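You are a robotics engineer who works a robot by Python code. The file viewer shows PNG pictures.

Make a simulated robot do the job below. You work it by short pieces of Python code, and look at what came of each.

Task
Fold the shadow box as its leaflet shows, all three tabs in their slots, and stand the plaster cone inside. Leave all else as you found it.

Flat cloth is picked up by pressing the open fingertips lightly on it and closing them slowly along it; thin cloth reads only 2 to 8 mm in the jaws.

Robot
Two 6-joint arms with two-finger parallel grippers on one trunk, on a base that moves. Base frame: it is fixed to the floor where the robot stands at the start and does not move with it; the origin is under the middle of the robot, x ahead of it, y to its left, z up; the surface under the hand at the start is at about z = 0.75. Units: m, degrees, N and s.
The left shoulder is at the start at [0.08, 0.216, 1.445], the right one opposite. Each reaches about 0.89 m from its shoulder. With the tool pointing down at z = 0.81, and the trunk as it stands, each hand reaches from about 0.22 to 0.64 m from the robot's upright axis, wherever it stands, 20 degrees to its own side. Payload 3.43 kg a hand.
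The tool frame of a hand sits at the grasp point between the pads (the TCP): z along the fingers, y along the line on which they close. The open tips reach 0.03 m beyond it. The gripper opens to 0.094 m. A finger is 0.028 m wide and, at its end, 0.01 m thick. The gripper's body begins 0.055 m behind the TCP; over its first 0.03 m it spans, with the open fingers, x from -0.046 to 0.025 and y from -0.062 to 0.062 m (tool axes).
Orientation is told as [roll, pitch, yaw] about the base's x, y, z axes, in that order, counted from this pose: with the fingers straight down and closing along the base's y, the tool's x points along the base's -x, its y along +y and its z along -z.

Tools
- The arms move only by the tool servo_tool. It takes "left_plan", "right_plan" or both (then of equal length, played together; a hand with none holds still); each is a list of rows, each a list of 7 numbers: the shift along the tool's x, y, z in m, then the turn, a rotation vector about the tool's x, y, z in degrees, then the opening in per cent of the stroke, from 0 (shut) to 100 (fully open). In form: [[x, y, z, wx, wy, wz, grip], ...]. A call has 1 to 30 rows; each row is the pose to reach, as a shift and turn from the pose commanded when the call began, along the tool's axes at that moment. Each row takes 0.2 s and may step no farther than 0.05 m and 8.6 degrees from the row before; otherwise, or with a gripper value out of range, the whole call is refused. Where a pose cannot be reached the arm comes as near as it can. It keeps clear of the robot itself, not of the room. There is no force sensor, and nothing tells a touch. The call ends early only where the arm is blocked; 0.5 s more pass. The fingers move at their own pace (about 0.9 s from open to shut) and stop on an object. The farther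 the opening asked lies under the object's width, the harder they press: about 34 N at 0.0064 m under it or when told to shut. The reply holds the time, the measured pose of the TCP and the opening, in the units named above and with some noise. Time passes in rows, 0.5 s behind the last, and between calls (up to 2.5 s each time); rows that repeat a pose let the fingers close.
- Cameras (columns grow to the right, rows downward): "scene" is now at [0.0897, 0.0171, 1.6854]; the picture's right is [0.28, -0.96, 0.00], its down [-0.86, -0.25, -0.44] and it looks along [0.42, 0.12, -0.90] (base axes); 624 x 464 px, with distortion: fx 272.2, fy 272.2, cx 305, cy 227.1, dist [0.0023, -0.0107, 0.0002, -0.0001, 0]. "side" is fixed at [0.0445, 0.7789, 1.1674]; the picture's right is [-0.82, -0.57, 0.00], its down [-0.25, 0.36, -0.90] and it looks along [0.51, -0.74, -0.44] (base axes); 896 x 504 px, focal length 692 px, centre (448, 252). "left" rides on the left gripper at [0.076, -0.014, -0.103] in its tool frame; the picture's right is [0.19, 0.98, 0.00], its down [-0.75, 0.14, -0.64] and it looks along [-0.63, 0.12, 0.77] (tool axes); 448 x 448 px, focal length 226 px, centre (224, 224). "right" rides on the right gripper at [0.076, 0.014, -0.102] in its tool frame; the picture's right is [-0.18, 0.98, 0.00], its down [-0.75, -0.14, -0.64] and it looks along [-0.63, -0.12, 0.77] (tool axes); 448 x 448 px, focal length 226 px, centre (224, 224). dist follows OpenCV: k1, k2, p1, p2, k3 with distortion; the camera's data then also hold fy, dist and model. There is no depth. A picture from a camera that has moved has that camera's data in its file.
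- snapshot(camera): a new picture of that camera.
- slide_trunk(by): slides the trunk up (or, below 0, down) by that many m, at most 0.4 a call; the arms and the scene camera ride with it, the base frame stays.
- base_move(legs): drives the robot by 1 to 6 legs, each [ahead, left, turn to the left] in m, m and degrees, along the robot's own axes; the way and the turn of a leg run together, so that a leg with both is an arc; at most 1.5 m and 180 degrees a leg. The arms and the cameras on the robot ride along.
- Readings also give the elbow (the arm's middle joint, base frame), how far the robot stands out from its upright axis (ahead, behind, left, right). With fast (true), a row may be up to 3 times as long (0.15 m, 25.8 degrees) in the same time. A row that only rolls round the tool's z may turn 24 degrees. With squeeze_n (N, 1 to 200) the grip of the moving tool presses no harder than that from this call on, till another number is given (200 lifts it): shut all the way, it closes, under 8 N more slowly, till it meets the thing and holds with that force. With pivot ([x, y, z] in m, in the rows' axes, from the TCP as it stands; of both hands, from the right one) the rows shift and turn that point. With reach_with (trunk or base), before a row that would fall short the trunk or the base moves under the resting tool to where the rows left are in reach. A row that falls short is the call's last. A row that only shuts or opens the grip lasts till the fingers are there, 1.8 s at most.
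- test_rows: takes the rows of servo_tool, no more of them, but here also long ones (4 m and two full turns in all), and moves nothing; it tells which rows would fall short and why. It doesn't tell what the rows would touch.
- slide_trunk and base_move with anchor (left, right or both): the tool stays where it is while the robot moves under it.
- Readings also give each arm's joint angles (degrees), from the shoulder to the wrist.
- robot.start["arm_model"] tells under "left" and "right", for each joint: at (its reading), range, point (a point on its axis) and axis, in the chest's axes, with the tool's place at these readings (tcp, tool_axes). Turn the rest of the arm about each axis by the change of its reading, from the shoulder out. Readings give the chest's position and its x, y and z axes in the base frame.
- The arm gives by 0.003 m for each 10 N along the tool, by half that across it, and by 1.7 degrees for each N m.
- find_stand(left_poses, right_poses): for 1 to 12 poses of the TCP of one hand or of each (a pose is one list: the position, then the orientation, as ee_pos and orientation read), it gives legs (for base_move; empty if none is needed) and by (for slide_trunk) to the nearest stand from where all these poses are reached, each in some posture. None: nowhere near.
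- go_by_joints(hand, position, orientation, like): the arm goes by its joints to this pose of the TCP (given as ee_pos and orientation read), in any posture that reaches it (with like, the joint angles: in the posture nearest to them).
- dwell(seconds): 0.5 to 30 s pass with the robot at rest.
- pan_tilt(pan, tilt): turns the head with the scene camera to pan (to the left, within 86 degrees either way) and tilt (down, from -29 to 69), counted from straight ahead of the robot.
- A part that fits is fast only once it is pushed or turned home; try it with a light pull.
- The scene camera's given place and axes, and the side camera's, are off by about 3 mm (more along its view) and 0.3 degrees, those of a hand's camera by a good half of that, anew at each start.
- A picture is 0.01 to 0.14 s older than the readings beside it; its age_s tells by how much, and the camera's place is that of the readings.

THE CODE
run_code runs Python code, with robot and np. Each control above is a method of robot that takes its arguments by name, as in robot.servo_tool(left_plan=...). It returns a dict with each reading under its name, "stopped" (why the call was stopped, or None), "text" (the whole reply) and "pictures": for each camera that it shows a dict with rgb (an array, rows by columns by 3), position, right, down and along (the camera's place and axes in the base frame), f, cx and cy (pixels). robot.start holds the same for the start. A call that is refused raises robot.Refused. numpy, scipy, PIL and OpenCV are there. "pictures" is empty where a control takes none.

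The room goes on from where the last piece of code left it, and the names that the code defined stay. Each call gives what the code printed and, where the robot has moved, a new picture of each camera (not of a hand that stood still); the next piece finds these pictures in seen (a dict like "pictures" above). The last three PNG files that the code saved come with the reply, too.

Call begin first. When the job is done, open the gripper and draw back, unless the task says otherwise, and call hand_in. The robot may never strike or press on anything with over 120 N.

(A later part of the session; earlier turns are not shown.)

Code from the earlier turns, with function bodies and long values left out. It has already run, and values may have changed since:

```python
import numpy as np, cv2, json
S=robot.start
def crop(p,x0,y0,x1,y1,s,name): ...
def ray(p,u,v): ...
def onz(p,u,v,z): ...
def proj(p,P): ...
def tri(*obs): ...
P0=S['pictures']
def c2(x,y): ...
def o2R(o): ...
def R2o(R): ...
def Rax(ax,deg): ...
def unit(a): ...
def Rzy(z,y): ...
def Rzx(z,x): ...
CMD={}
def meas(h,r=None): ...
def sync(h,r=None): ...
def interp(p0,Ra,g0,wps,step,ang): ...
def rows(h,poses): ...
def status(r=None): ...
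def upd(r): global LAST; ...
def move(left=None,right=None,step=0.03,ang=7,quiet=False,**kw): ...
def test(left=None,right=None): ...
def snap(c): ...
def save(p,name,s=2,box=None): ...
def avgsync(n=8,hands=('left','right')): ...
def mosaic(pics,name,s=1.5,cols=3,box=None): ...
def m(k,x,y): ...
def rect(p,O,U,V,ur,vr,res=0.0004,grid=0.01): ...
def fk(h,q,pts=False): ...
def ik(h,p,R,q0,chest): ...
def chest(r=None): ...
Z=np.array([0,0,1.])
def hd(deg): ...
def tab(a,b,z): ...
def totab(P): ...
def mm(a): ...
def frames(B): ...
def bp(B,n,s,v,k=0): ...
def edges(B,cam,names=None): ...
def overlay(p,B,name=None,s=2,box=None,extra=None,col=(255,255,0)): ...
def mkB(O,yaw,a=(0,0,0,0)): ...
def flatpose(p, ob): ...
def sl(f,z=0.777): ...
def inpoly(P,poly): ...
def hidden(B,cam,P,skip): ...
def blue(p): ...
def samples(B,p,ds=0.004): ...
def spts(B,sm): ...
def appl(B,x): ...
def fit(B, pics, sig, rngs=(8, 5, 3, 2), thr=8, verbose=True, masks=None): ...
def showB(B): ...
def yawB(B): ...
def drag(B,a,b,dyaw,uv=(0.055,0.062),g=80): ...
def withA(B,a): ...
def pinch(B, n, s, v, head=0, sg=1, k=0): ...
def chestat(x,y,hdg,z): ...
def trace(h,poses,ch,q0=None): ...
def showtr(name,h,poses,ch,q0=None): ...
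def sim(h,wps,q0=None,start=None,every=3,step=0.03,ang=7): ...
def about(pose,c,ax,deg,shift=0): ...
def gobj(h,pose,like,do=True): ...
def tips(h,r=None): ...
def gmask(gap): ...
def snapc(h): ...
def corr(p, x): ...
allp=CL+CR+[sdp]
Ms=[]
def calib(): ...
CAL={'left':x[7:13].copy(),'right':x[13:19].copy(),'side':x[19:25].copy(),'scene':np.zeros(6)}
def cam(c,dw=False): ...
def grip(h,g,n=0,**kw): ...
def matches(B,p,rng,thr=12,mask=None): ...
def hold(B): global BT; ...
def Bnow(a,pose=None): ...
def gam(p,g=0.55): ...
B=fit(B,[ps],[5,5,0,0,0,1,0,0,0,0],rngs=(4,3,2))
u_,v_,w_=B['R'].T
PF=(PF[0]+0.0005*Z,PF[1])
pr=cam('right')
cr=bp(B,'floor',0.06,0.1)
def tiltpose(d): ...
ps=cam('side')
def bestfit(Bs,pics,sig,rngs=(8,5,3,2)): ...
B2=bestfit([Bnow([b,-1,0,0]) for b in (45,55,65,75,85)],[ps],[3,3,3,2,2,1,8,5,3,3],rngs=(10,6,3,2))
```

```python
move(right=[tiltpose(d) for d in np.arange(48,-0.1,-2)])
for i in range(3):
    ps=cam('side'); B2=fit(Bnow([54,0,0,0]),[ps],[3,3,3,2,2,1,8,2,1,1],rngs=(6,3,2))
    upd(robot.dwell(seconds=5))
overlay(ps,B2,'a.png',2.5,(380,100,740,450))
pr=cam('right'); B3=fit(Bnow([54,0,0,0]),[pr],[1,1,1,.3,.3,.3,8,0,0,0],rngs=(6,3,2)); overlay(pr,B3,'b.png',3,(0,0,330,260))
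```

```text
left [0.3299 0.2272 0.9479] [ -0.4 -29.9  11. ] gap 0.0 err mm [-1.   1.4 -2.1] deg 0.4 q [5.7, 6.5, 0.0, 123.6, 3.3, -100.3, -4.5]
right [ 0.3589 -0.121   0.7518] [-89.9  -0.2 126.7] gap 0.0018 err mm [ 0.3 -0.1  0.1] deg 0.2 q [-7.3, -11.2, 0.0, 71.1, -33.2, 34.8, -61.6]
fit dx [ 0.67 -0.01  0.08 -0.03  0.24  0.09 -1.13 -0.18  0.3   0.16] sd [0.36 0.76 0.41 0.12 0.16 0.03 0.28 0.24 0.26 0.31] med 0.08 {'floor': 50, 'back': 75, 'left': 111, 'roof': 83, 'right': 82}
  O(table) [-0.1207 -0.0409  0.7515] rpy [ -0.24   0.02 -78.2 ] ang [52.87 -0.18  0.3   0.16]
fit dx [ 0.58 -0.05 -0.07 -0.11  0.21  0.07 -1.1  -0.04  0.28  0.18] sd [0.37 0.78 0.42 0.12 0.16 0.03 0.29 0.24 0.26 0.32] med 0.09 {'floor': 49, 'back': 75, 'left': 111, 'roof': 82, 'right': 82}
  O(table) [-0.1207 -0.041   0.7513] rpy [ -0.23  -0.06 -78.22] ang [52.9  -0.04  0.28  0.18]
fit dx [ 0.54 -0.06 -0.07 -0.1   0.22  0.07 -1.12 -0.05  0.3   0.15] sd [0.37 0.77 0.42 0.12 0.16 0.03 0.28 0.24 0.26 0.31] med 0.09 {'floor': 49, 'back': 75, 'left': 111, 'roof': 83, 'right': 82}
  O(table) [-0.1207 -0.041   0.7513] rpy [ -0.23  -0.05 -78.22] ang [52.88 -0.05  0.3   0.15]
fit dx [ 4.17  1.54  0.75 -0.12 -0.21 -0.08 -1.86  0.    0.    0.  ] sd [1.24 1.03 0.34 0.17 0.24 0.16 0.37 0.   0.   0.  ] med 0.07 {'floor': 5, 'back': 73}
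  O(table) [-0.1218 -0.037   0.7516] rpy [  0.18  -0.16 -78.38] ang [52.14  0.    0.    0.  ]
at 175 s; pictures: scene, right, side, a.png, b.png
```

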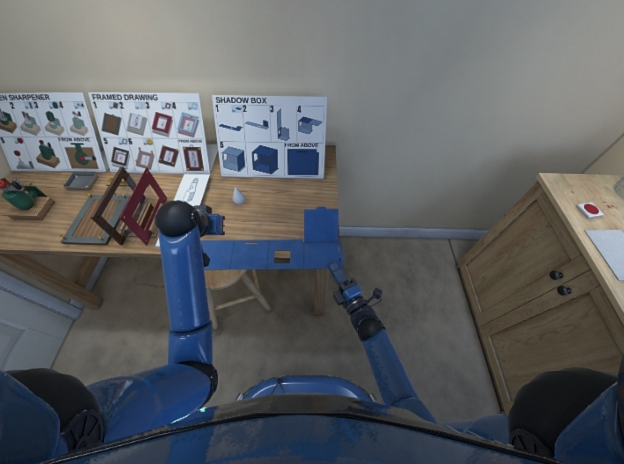

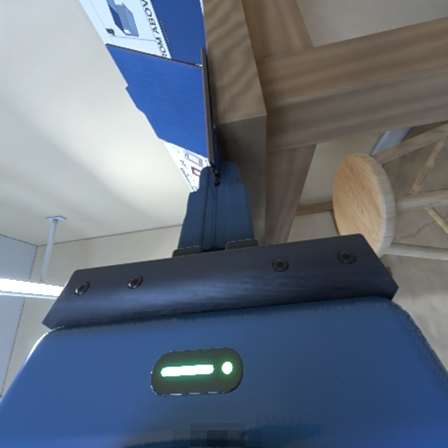

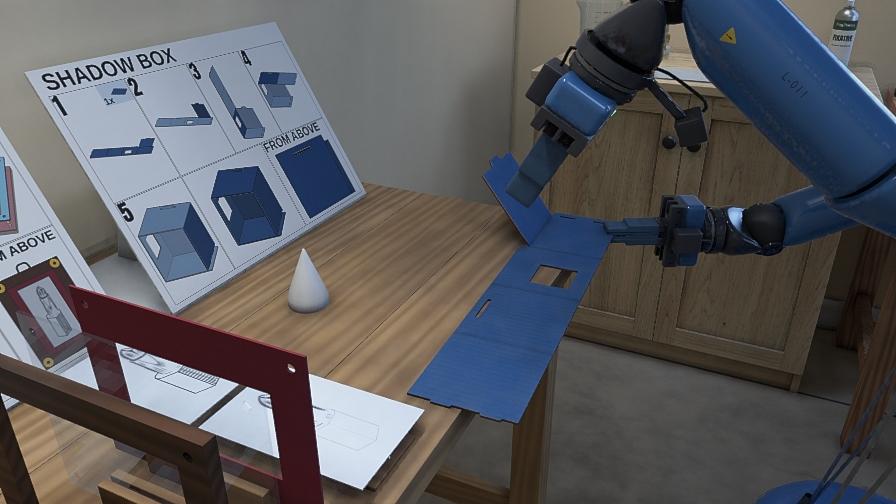

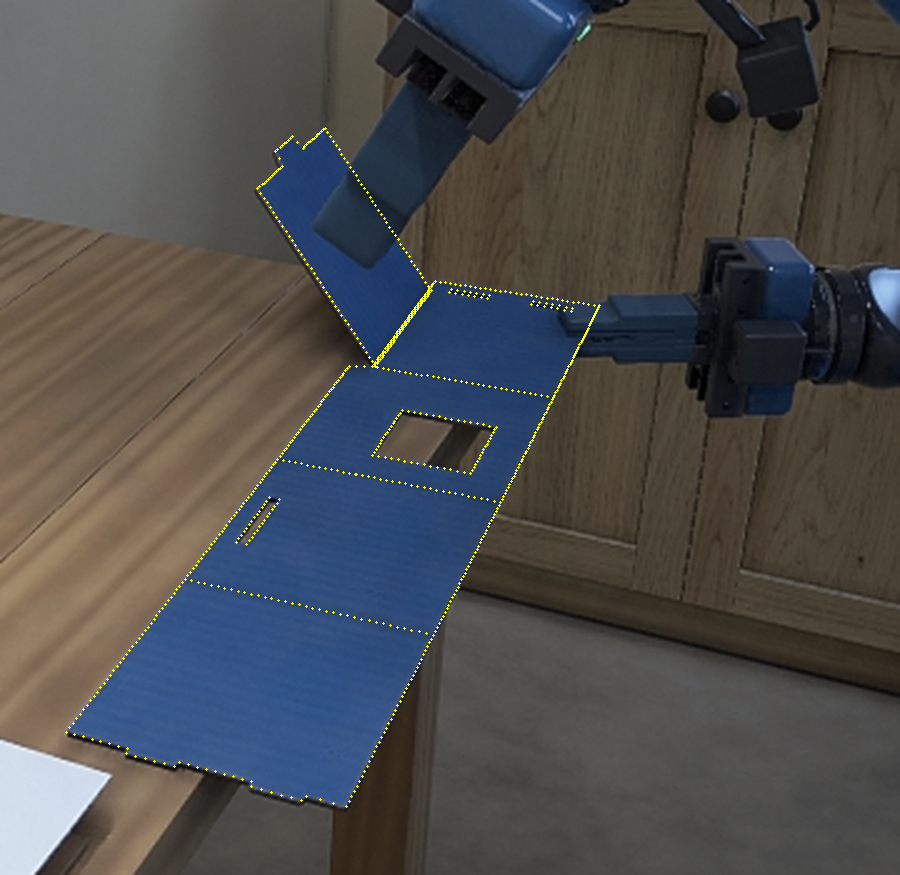

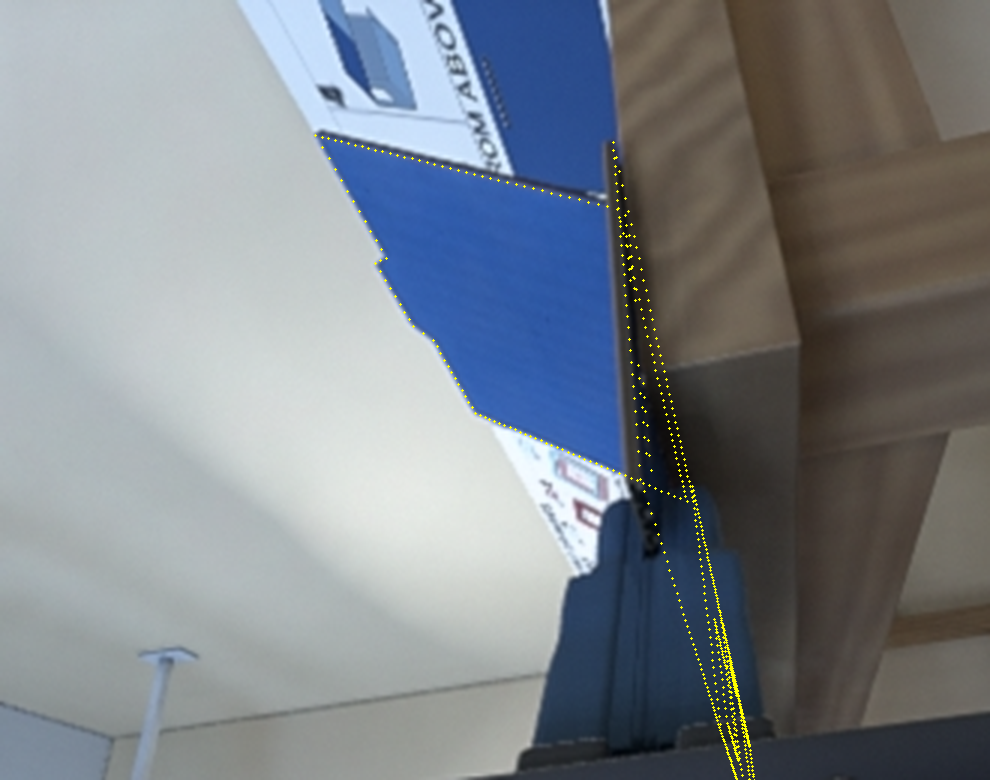

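```python
B=Bnow([52.9,0,0,0]); u_,v_,w_=B['R'].T
def backpush(beta,uu=0.028,pit=18,tilt=25,B_=None):
    B_=B_ or B; u,v,w=B_['R'].T
    z=unit(-w+np.tan(np.radians(pit))*v+np.tan(np.radians(tilt))*u)
    y=unit(np.cross(z,np.cross(-u,z))); R=Rzx(z,np.cross(-u,z))   # x side faces the robot, square to u
    o,a,b,c=frames(withA(B_,[beta,0,0,0]))['back']
    if beta<=90+pit:
        E=o+0.1177*a+uu*b-0.0015*c; p=E-R@np.array([0.014,0,0.03-0.02])
    else:
        k=0.02*np.cos(np.radians(tilt))
        E=o+(0.1177-k)*a+(uu+0.02*z@u)*b-0.0015*c; p=E-R@np.array([0.014,0,0.03])
    return p,R
p,R=backpush(50); print(totab(p),R2o(R),R[:,0]@u_)
print(totab(backpush(108)[0]),totab(backpush(108.1)[0]))
app=[(backpush(48)[0]+0.07*Z-0.10*u_-0.03*v_,R),(backpush(48)[0]+0.05*Z,R),backpush(48)]
q=sim('left',app+[backpush(b) for b in range(50,131,5)],every=3)
test(left=app+[backpush(b) for b in range(50,131,10)])
```

```text
[-0.1042  0.1466  0.8534] [-23.9166 -18.      11.7049] -1.928888921584472e-17
[-0.0999  0.0349  0.8766] [-0.0999  0.0347  0.8767]
left err 0.0 max step 7.6 [[0, 16, 109, 10, -100, 3], [-4, 26, 91, 19, -95, 6], [-10, 33, 76, 20, -87, 10], [-15, 37, 62, 19, -76, 11], [-15, 35, 63, 19, -75, 11], [-16, 30, 74, 18, -81, 14], [-17, 25, 83, 18, -84, 16], [-18, 21, 90, 17, -86, 17], [-19, 16, 95, 17, -87, 19], [-20, 13, 98, 16, -86, 19]]
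every row is in reach
at 175 s; pictures: scene, side
```

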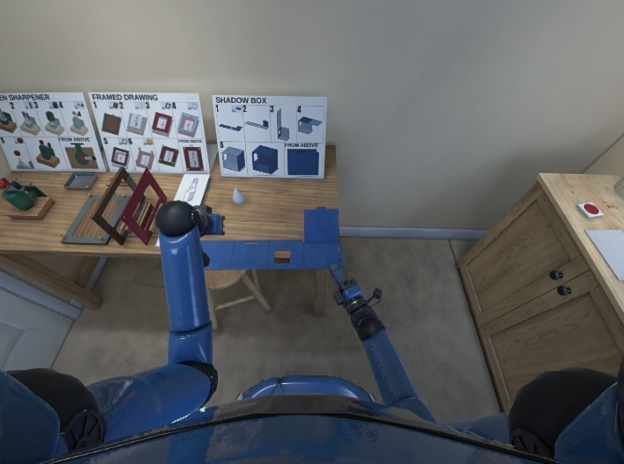

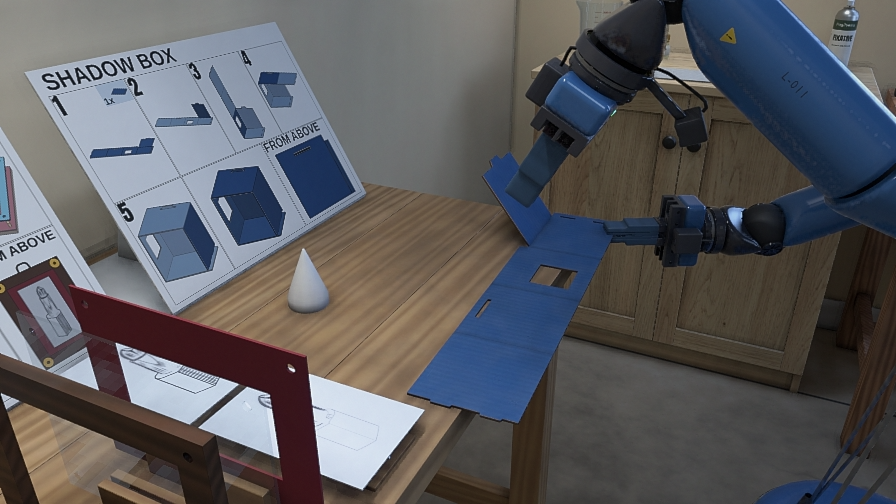

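```python
move(left=app[:2],step=0.03,quiet=True); move(left=app[2:],step=0.01,quiet=True)
def measB(a,sig=(2,2,2,1,1,.5,8,1,1,1),cams=('side',),rngs=(8,5,3,2),name=None,box=(400,90,740,400)):
    pics=[cam(c) for c in cams]
    Bf=fit(Bnow(a),pics,sig,rngs=rngs)
    if name: overlay(pics[0],Bf,name,3,box)
    return Bf
move(left=[backpush(b) for b in np.arange(50,110.1,2.5)])
B2=measB([110,0,0,0],name='a.png')
move(left=[backpush(b) for b in np.arange(107.5,59,-2.5)])
ps=cam('side')
B2=bestfit([Bnow([b,0,0,0]) for b in (62,68,74,80)],[ps],[2,2,2,1,1,.5,8,1,1,1]); overlay(ps,B2,'b.png',3,(400,90,740,400))
```

```text
left [ 0.4257 -0.0232  0.875 ] [-24.3 -18.2  11.7] gap 0.0 err mm [ 1.  -0.8 -0.7] deg 0.4 q [-19.0, 17.6, 0.0, 93.7, 17.1, -86.5, 18.2]
right [ 0.3579 -0.1223  0.7513] [-89.9  -0.1 126.8] gap 0.0018 err mm [-0.7 -1.4 -0.4] deg 0.2 q [-7.2, -11.3, 0.0, 71.1, -33.5, 34.8, -61.5]
fit dx [ 0.28 -0.33 -0.38 -0.23 -0.03  0.2   0.43  0.26  0.12  0.22] sd [0.35 0.81 0.44 0.12 0.16 0.03 0.18 0.26 0.28 0.32] med 0.07 {'floor': 55, 'back': 78, 'left': 112, 'roof': 82, 'right': 82}
  O(table) [-0.1203 -0.0415  0.7506] rpy [ -0.01  -0.23 -78.1 ] ang [110.43   0.26   0.12   0.22]
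left [ 0.5218 -0.0043  0.8661] [-24.3 -18.1  11.6] gap 0.0 err mm [ 0.7 -1.9  0.7] deg 0.4 q [-15.6, 33.2, 0.0, 67.1, 19.1, -77.0, 11.6]
right [ 0.3582 -0.1222  0.7513] [-89.9  -0.2 126.7] gap 0.0018 err mm [-0.4 -1.3 -0.4] deg 0.2 q [-7.3, -11.3, 0.0, 71.1, -33.3, 34.7, -61.6]
n 407   O(table) [-0.1208 -0.0413  0.7513] rpy [ -0.21  -0.05 -78.18] ang [71.43 -0.09  0.33  0.17]
at 189 s; pictures: scene, left, side, a.png, b.png
```

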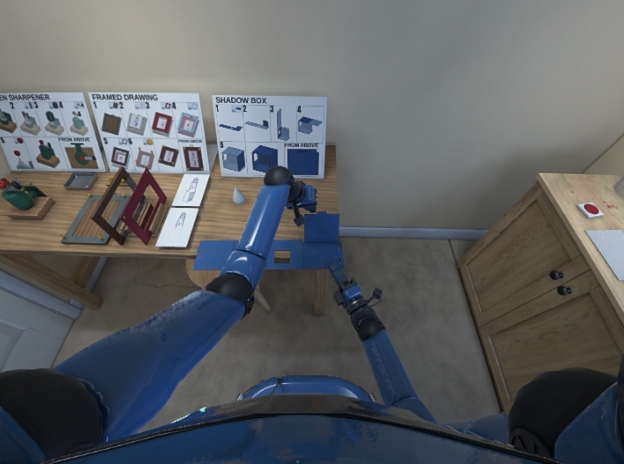

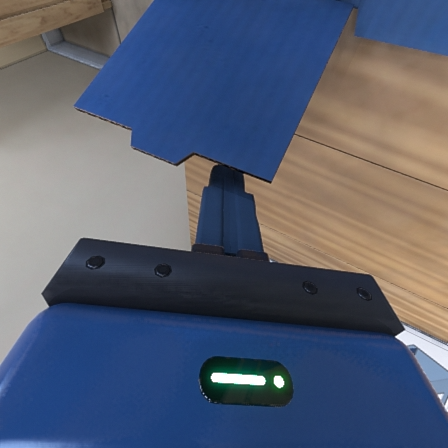

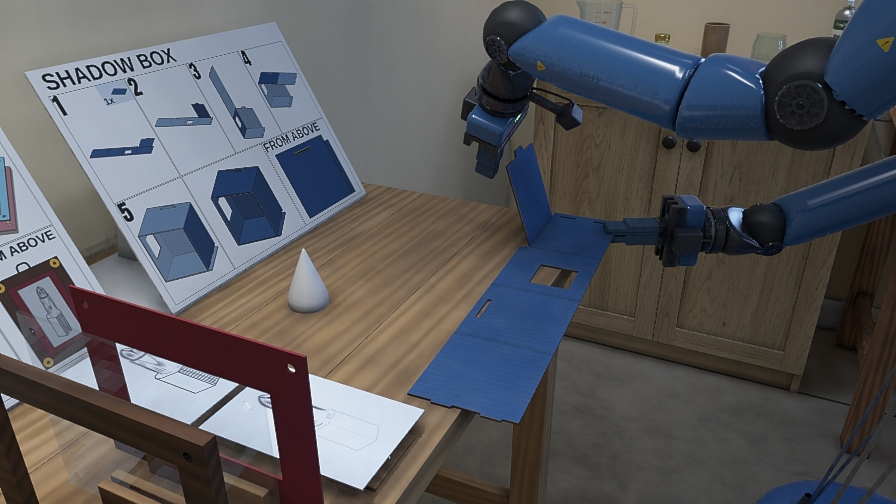

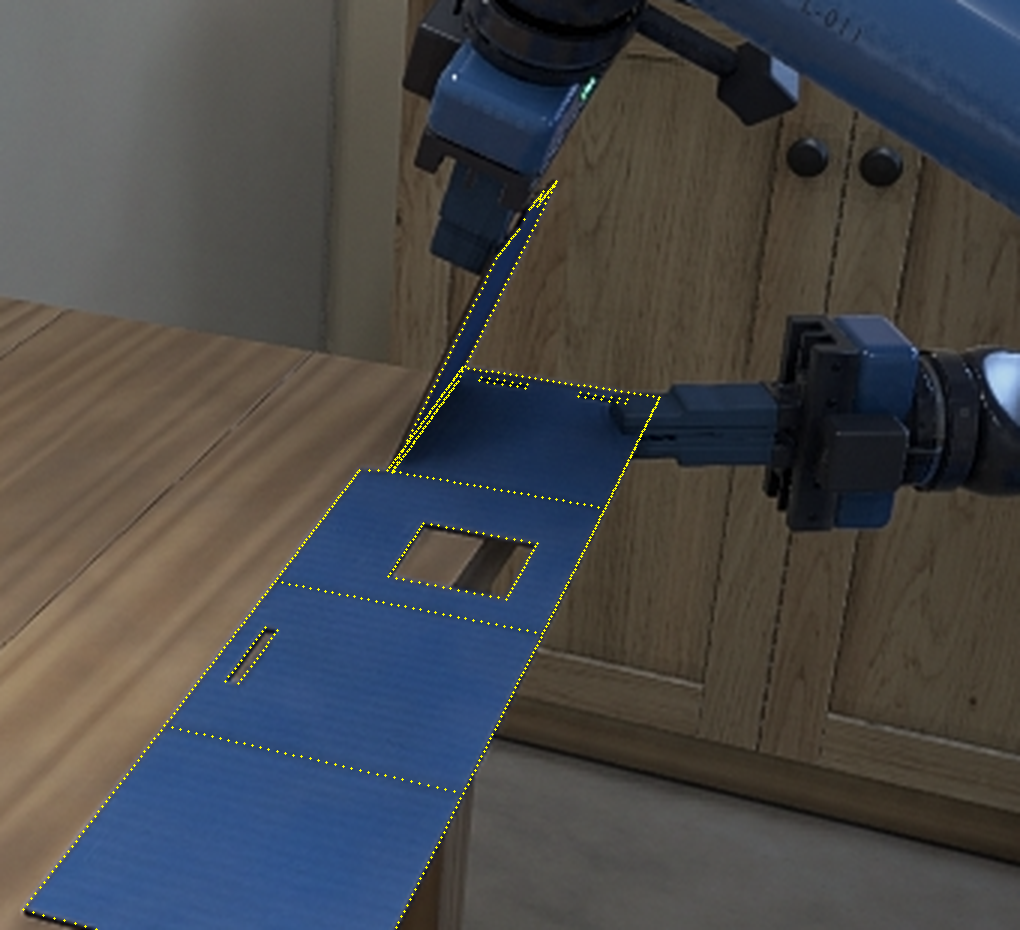

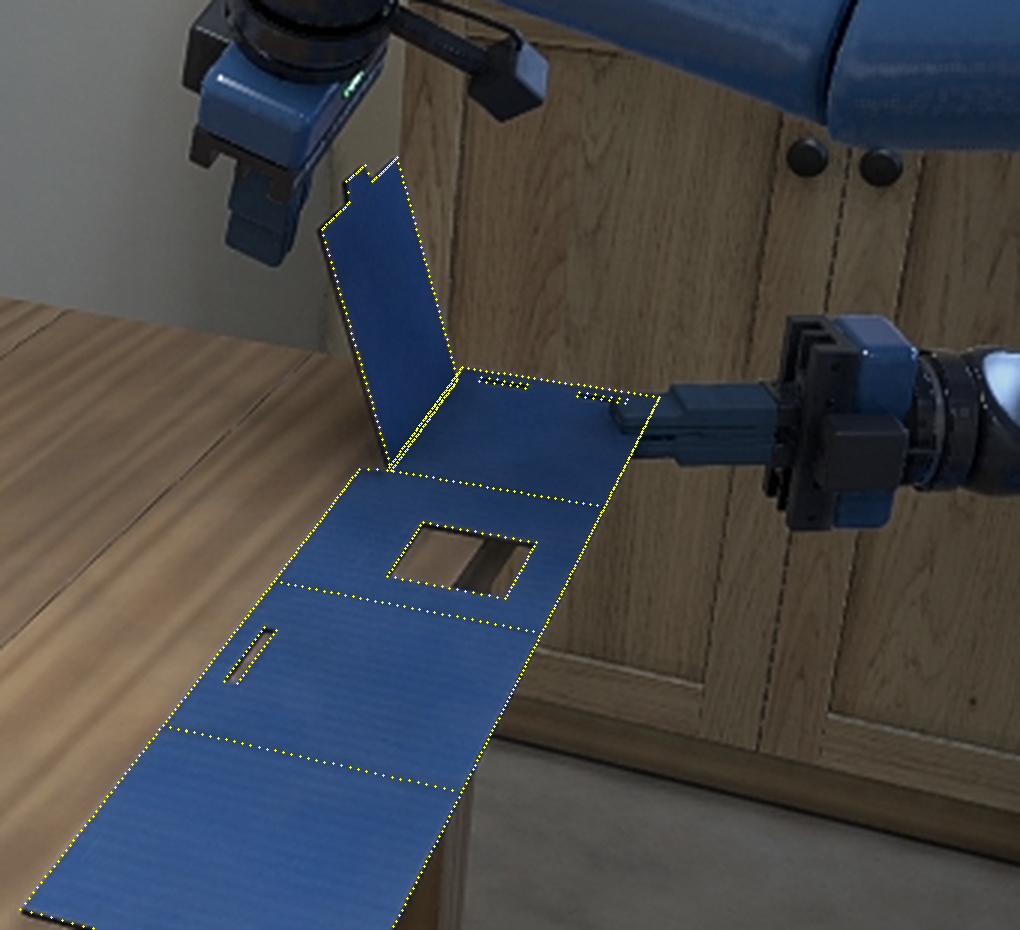

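```python
CUR=60
def cycle(peak,rel):
    global CUR
    move(left=[backpush(b) for b in list(np.arange(CUR+3,peak-6,3))+list(np.arange(peak-6,peak+0.01,1.0))],quiet=True)
    ps=cam('side'); Bp=fit(Bnow([peak,0,0,0]),[ps],(2,2,2,1,1,.5,8,1,1,1),verbose=False)
    move(left=[backpush(b) for b in list(np.arange(peak-2.5,rel,-2.5))+[rel]],quiet=True); CUR=rel
    g=0.8*peak-17; ps2=cam('side')
    Br=bestfit([Bnow([b,0,0,0]) for b in (g-3,g,g+3)],[ps2],[2,2,2,1,1,.5,8,1,1,1])
    print('peak cmd',peak,'seen',round(Bp['a'][0],2),'rest',round(Br['a'][0],2))
    overlay(ps,Bp,'a.png',3,(400,90,740,400));overlay(ps2,Br,'b.png',3,(400,90,740,400))
    return Br
Br=cycle(127,74)
```

```text
n 403   O(table) [-0.1207 -0.0413  0.7511] rpy [ -0.19  -0.13 -78.16] ang [88.86  0.07  0.22  0.2 ]
peak cmd 127 seen 127.59 rest 88.86
at 199 s; pictures: scene, left, side, a.png, b.png
```

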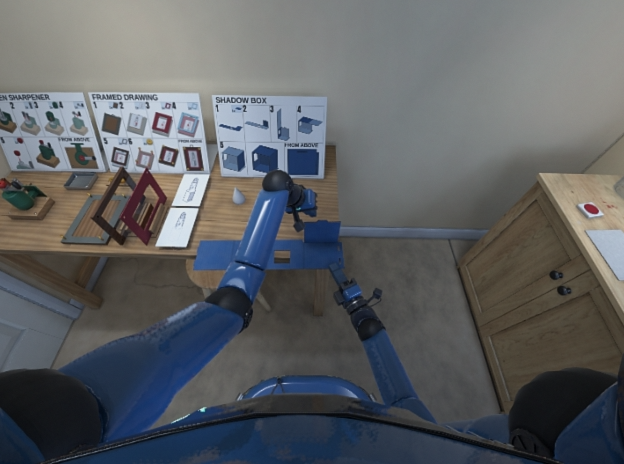

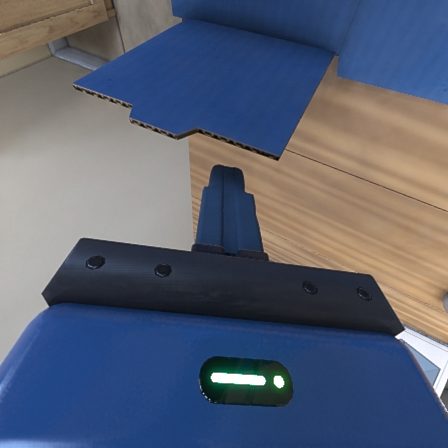

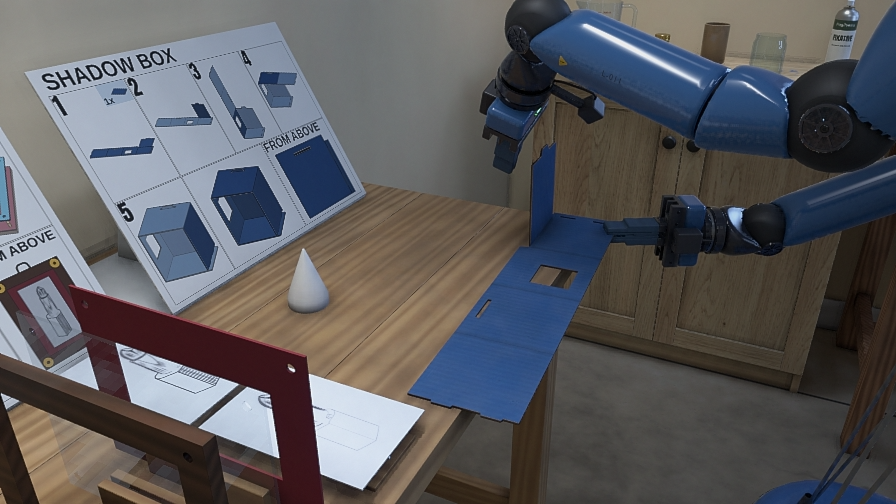

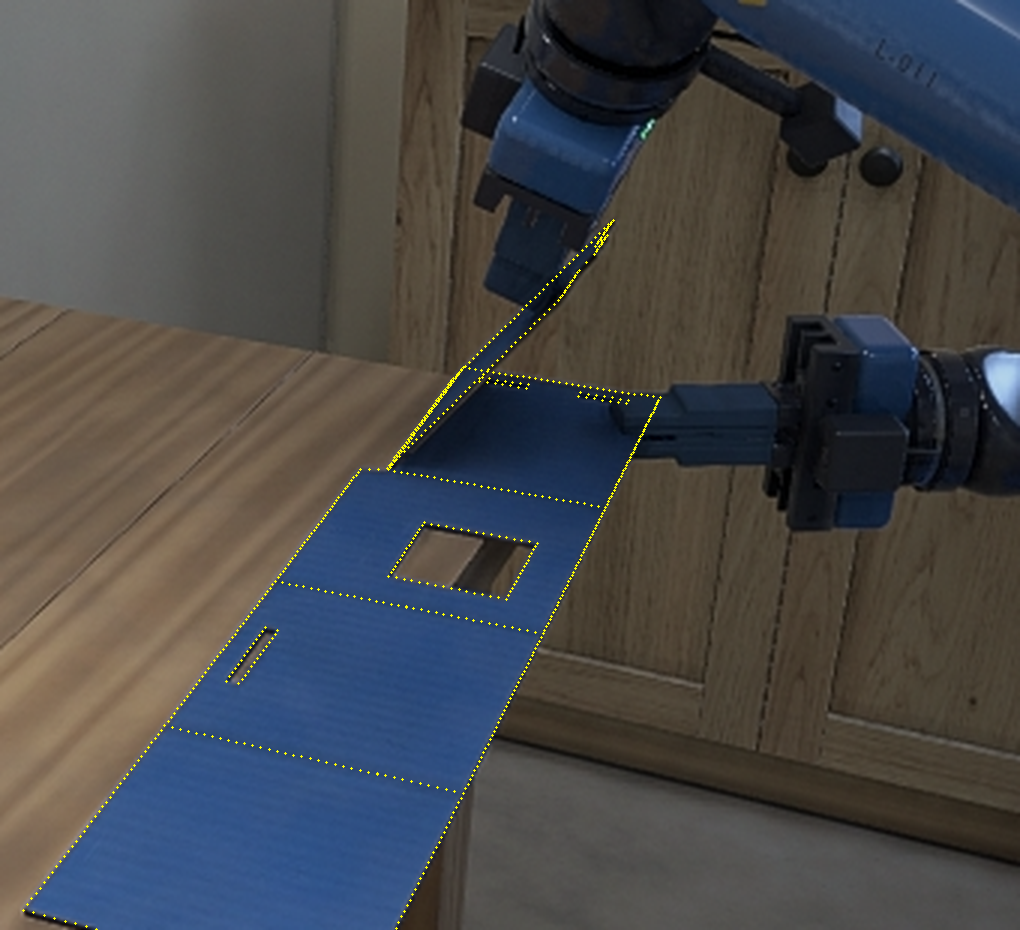

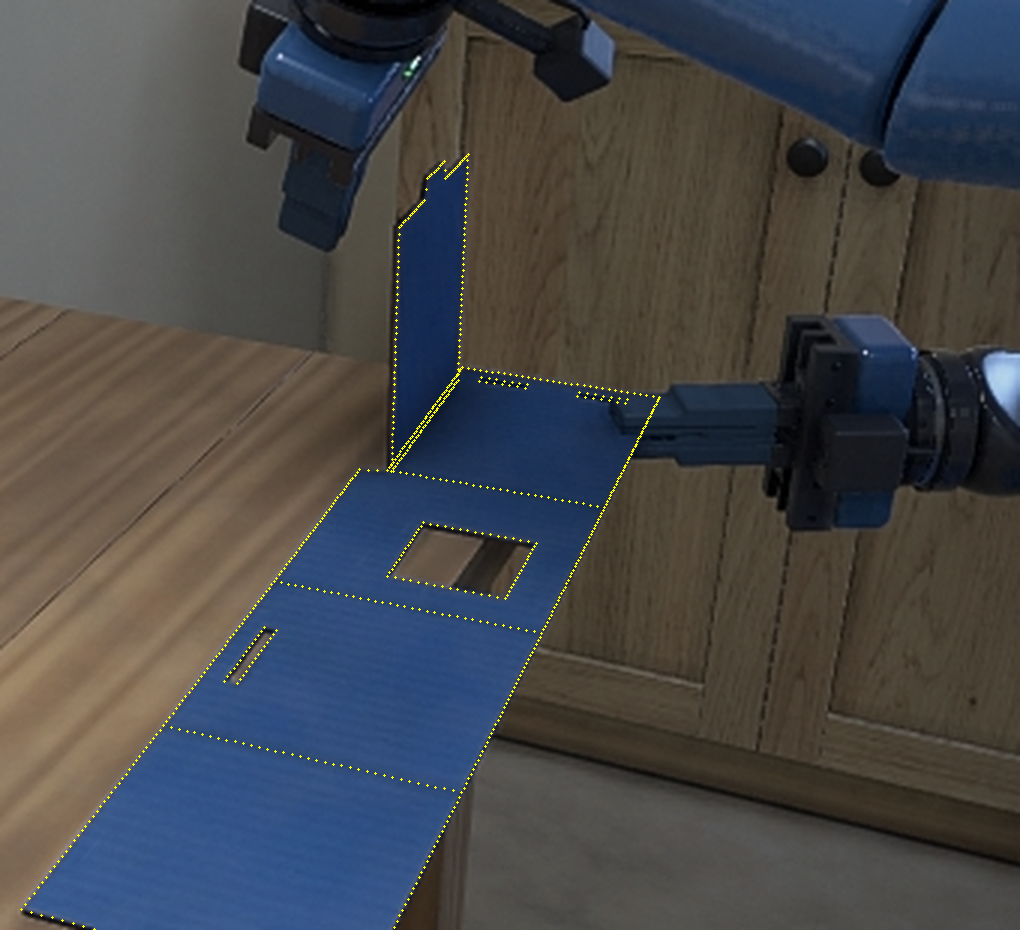

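```python
def mount(h):
    p=P0[h]; t,R=np.array(S[h+'_ee_pos']),o2R(S[h+'_orientation'])
    return R.T@(p['position']-t),R.T@np.stack([p['right'],p['down'],p['along']],1)
def look(h,cpos,target,xdir,pix=(224,95)):
    c,A=mount(h); d=unit(A@np.array([(pix[0]-224)/225.8,(pix[1]-224)/225.8,1]))
    R=Rzx(np.array(target)-cpos,xdir)@Rzx(d,[1,0,0]).T
    return np.array(cpos)-R@c,R
def bx(u,v,w,B_=None): B_=B_ or B; return B_['O']+B_['R']@np.array([u,v,w])
LV=[look('left',bx(-0.15,0.07,0.20),bx(0.03,0.08,0.06),-Z),look('left',bx(-0.17,0.02,0.12),bx(0.03,0.07,0.06),-Z),look('left',bx(-0.08,-0.05,0.24),bx(0.05,0.07,0.06),-Z)]
for p,R in LV: print(totab(p+0.03*R[:,2]),R2o(R))
up=(CMD['left'][0]+0.05*Z,CMD['left'][1])
q=sim('left',[up]+LV)
```

```text
[-0.1295  0.0449  0.9046] [ -1.8218 -42.0728 -75.1153]
[-0.1477  0.0228  0.8814] [ -1.8218 -63.6778 -64.2589]
[-0.1073  0.0089  0.9256] [ -1.8218 -34.4103 -35.5857]
left err 0.0 max step 9.4 [[-15, 30, 84, 20, -89, 9], [-12, 27, 87, 28, -90, -12], [-9, 26, 87, 35, -93, -34], [-6, 26, 86, 40, -98, -55], [-3, 23, 87, 48, -98, -70], [3, 13, 88, 62, -86, -75], [-6, 10, 105, 41, -86, -47], [-18, 14, 112, 18, -96, -23]]
at 199 s; pictures: none, as the robot has not moved
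```

```python
move(left=[up],quiet=True); LP=[]
for ps_ in LV:
    move(left=[ps_],quiet=True); LP.append(cam('left',True))
ims=[]
for p in LP:
    Bf=fit(Bnow([89,0,0,0]),[p],(3,3,3,.6,.6,.6,3,0.3,0.3,0.3),rngs=(5,3,2,1.5)); ims.append({'rgb':overlay(p,Bf,None,3,(60,0,400,230))})
mosaic(ims,'a.png',0.75,2)
mosaic([gam(p,0.7) for p in LP[:2]],'b.png',3.5,1,(90,0,380,210))
```

```text
fit dx [ 0.88 -0.09  0.53  0.01 -0.01  0.13 -0.1  -0.01  0.    0.  ] sd [0.14 0.53 0.43 0.16 0.26 0.12 0.32 0.3  0.3  0.3 ] med 0.13 {'floor': 64, 'back': 53, 'left': 5}
  O(table) [-0.1205 -0.0408  0.7517] rpy [  0.01   0.01 -78.17] ang [88.9  -0.01  0.    0.  ]
fit dx [-0.89  1.5  -0.11 -0.04  0.12  0.22 -0.08  0.    0.    0.  ] sd [0.26 0.51 0.29 0.12 0.24 0.11 0.25 0.3  0.3  0.3 ] med 0.08 {'floor': 48, 'back': 49, 'left': 5}
  O(table) [-0.1223 -0.0423  0.7512] rpy [ -0.12  -0.01 -78.08] ang [88.92  0.    0.    0.  ]
fit dx [ 0.43  0.11 -0.11  0.18  0.04  0.3  -0.68  0.05  0.    0.  ] sd [0.32 0.22 0.42 0.11 0.36 0.16 0.31 0.27 0.3  0.3 ] med 0.11 {'floor': 51, 'back': 54, 'left': 21}
  O(table) [-0.1207 -0.0413  0.7513] rpy [ -0.     0.18 -77.99] ang [88.32  0.05  0.    0.  ]
at 208 s; pictures: scene, left, side, a.png, b.png
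```

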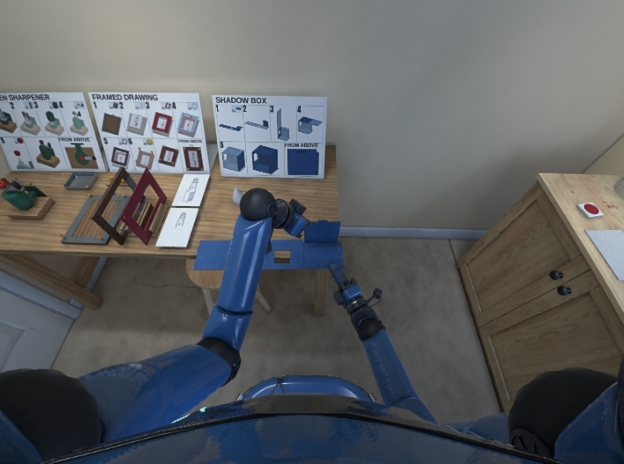

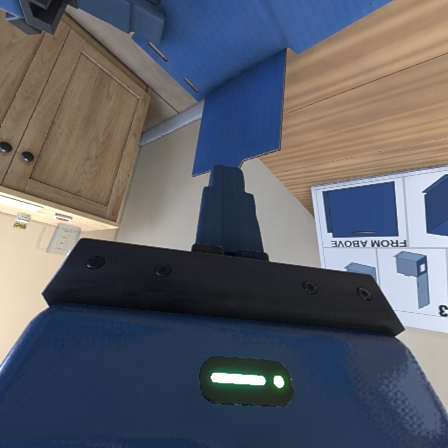

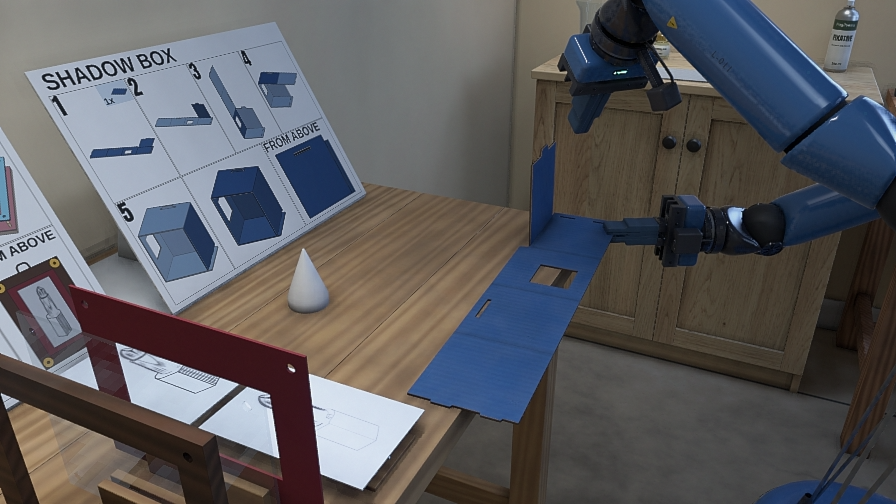

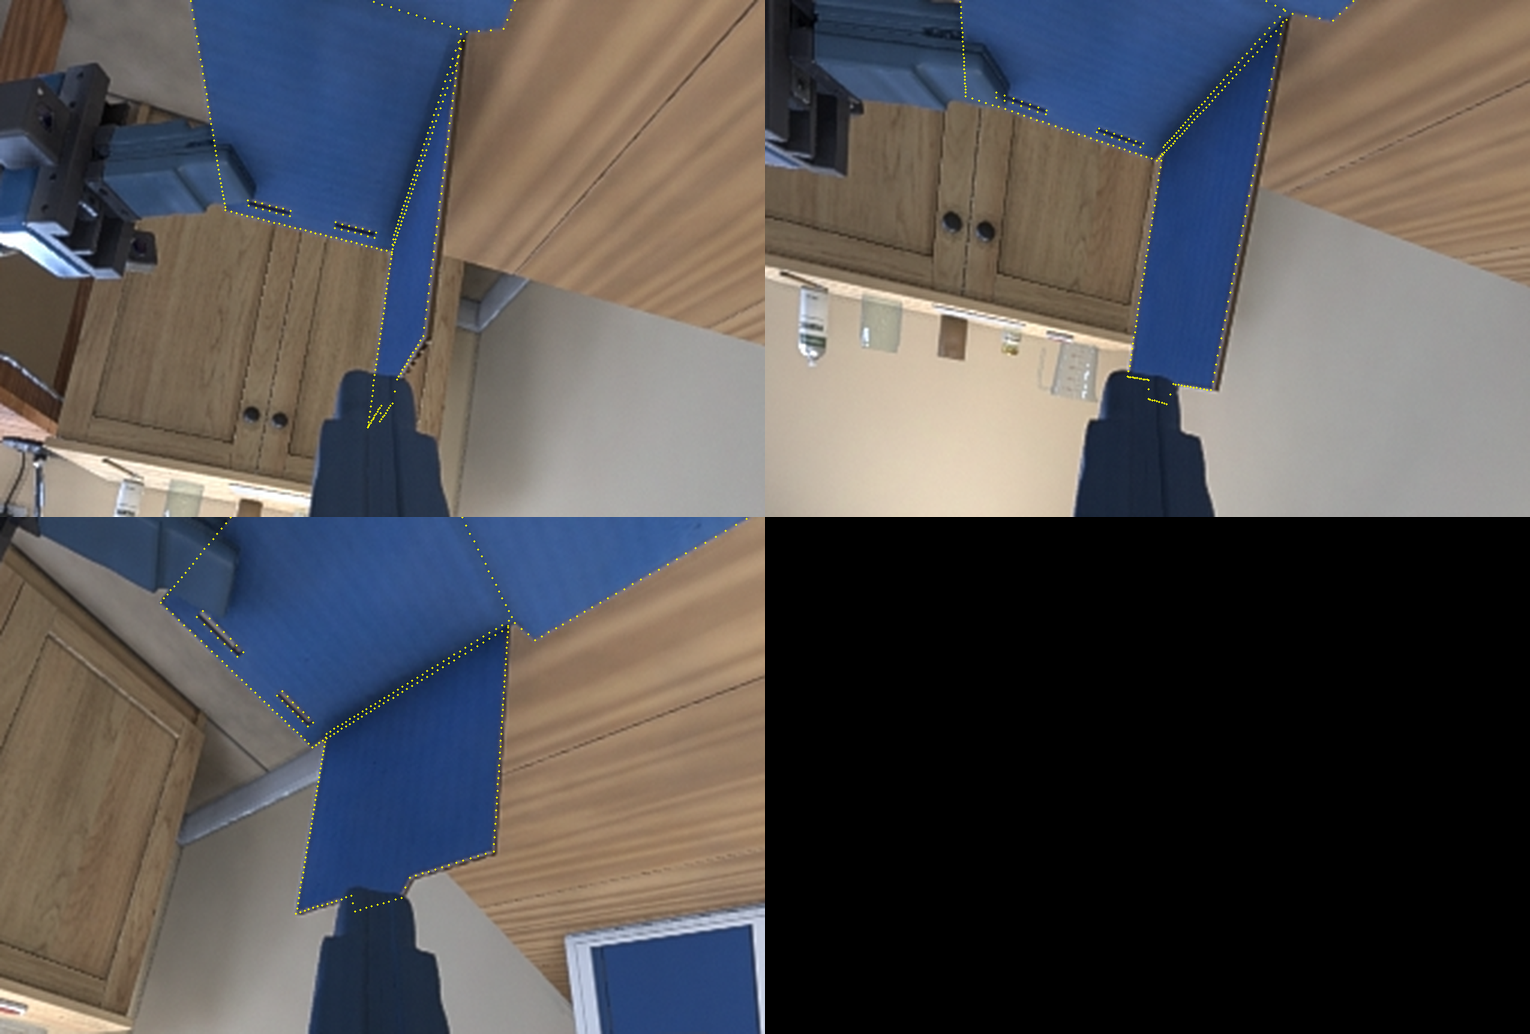

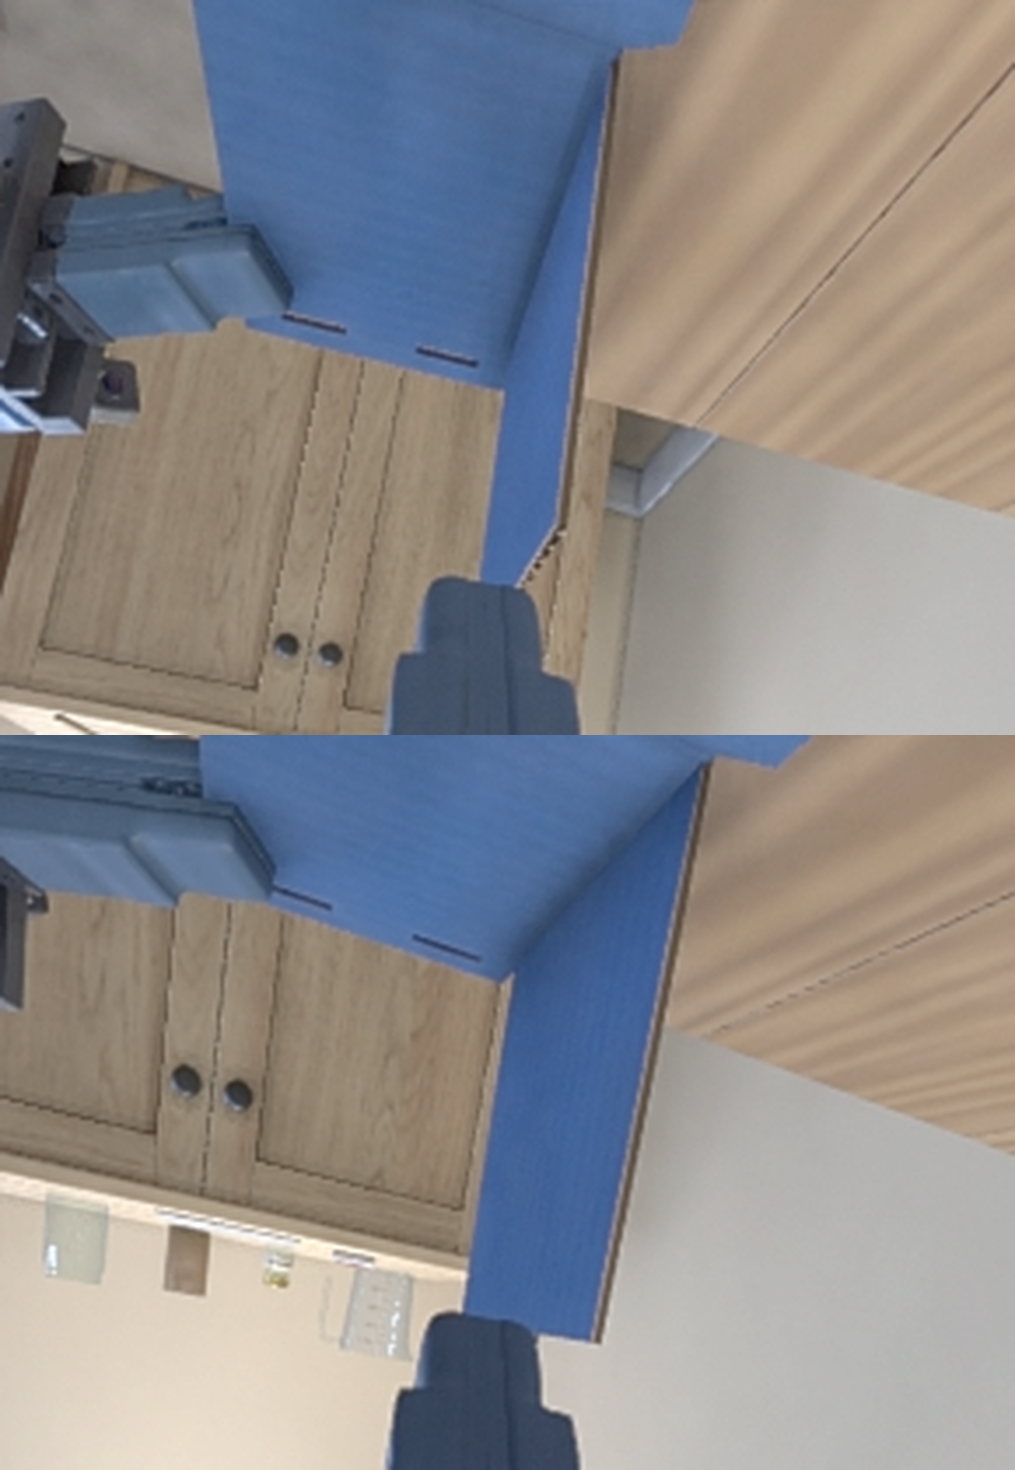

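```python
res={}
for p,(sm,q,nr) in zip(allp[:14],Ms[:14]):
    pc=corr(p,CAL[p['hand']]); Bf=fit(mkB(tab(-0.1201,-0.028,0.7512),-78.35),[pc],[3,3,3,.3,.3,.5,0,0,0,0],rngs=(3,2),verbose=False)
    sm,q,nr=matches(Bf,pc,2,8); W=spts(Bf,sm);F=frames(Bf)
    Nn=np.array([s_[5][0]*F[s_[0]][1]+s_[5][1]*F[s_[0]][2] for s_ in sm])
    g=((proj(pc,W+Nn*0.001)-proj(pc,W))*nr).sum(1); d=((q-proj(pc,W))*nr).sum(1)/g
    for s_,dd,gg in zip(sm,d,g):
        if gg<0.7: continue
        key=(s_[0],'s=%.1f'%(s_[1]*1000) if abs(s_[5][0])>0.99 else 'v=%.1f'%(s_[2]*1000) if abs(s_[5][1])>0.99 else 'o',int(np.sign(s_[5].sum())))
        res.setdefault(key,[]).append(dd)
for k in sorted(res): 
    if len(res[k])>3: print(k,len(res[k]),'outward mm',round(float(np.median(res[k])),2))
move(left=[(backpush(74)[0]+0.055*Z,backpush(74)[1])],quiet=True); move(left=[backpush(74)],step=0.015,quiet=True); CUR=74
def cycle(peak,rel=80):
    global CUR
    move(left=[backpush(b) for b in list(np.arange(CUR+3,peak-6,3))+list(np.arange(peak-6,peak+0.01,1.0))],quiet=True)
    ps=cam('side'); Bp=fit(Bnow([peak,0,0,0]),[ps],(2,2,2,1,1,.5,8,1,1,1),verbose=False)
    move(left=[backpush(b) for b in list(np.arange(peak-2.5,rel,-2.5))+[rel]],quiet=True); CUR=rel
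    g=peak-38.2; a=[]
    for i in range(3):
        ps2=cam('side',True); Br=fit(Bnow([g,0,0,0]),[ps2],[2,2,2,1,1,.5,8,1,1,1],rngs=(5,3,2),verbose=False); a.append(Br['a'][0])
    print('peak cmd',peak,'seen',round(Bp['a'][0],2),'rest',np.round(a,2)); return np.mean(a)
a=cycle(127.5)
```

```text
('back', 'o', -1) 4 outward mm -0.35
('back', 'o', 1) 10 outward mm -0.28
('back', 's=117.7', 1) 9 outward mm 0.11
('back', 'v=117.5', 1) 160 outward mm 0.0
('back', 'v=2.4', -1) 79 outward mm 0.0
('floor', 's=117.5', 1) 37 outward mm -0.11
('floor', 's=122.3', -1) 41 outward mm 0.68
('floor', 's=131.3', 1) 109 outward mm 0.22
('floor', 'v=0.0', -1) 53 outward mm -0.07
('floor', 'v=100.0', 1) 25 outward mm -0.05
('left', 'o', -1) 9 outward mm 0.29
('left', 's=45.0', 1) 62 outward mm 0.16
('left', 's=98.0', -1) 84 outward mm 0.1
('left', 'v=0.0', -1) 179 outward mm -0.03
('left', 'v=112.0', 1) 128 outward mm 0.06
('left', 'v=20.0', 1) 81 outward mm 0.03
('left', 'v=70.0', -1) 102 outward mm 0.1
('right', 's=118.3', 1) 5 outward mm -0.03
('right', 'v=0.0', -1) 45 outward mm 0.03
('right', 'v=112.0', 1) 57 outward mm 0.03
('roof', 'v=0.0', -1) 111 outward mm 0.01
('roof', 'v=102.6', -1) 57 outward mm 0.25
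('roof', 'v=112.0', 1) 166 outward mm -0.01
('roof', 'v=97.4', 1) 56 outward mm 0.26
peak cmd 127.5 seen 128.48 rest [94.08 94.08 94.07]
at 221 s; pictures: scene, left, side
```

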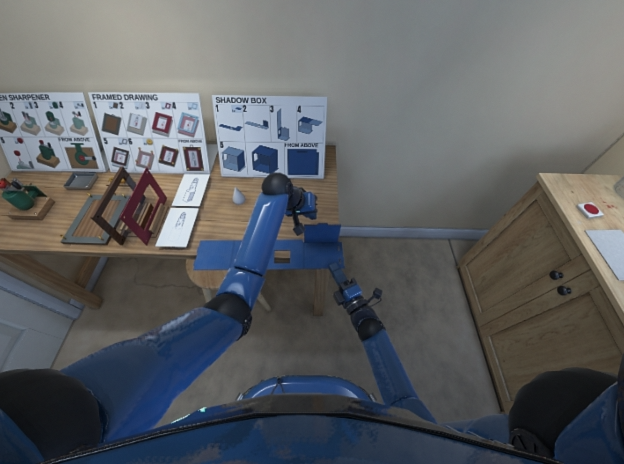

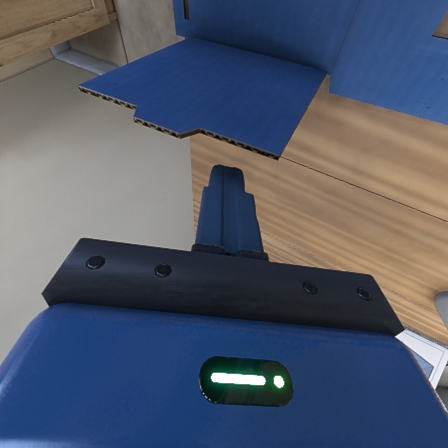

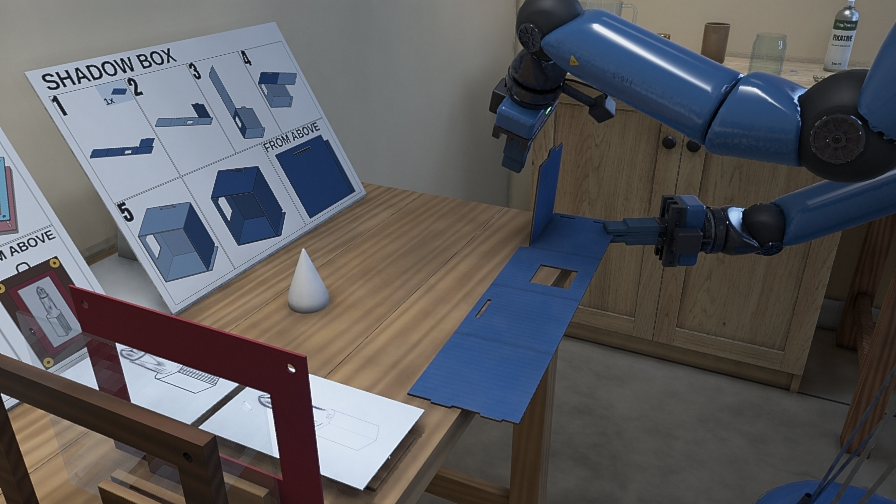

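```python
def backin(beta,uu=0.03,s=0.100):
    R=backpush(90)[1]; o,a,b,c=frames(withA(B,[beta,0,0,0]))['back']
    return o+s*a+uu*b+0.0015*c-R@np.array([-0.014,0,0.03]),R
def beta(g,n=2):
    a=[]
    for i in range(n):
        ps2=cam('side',i>0); Br=fit(Bnow([g,0,0,0]),[ps2],[2,2,2,1,1,.5,8,1,1,1],rngs=(8,5,3,2),verbose=False); a.append(Br['a'][0])
    return round(float(np.mean(a)),2)
Rb=backpush(90)[1]
move(left=[(CMD['left'][0]+0.055*Z,Rb),(backin(104)[0]+0.055*Z,Rb)],quiet=True); move(left=[backin(104)],step=0.015,quiet=True)
print('before',beta(94))
def cyin(t,rel=100):
    move(left=[backin(b) for b in list(np.arange(rel-2,t+3,-2))+[t+3,t+2,t+1,t]],quiet=True); a=beta(t,1)
    move(left=[backin(b) for b in list(np.arange(t+1.5,rel,1.5))+[rel]],quiet=True); b=beta(92); print('push to',t,'seen',a,'rest',b); return b
cyin(90.5)
```

```text
before 94.22
push to 90.5 seen 91.12 rest 91.12
at 229 s; pictures: scene, left, side
```

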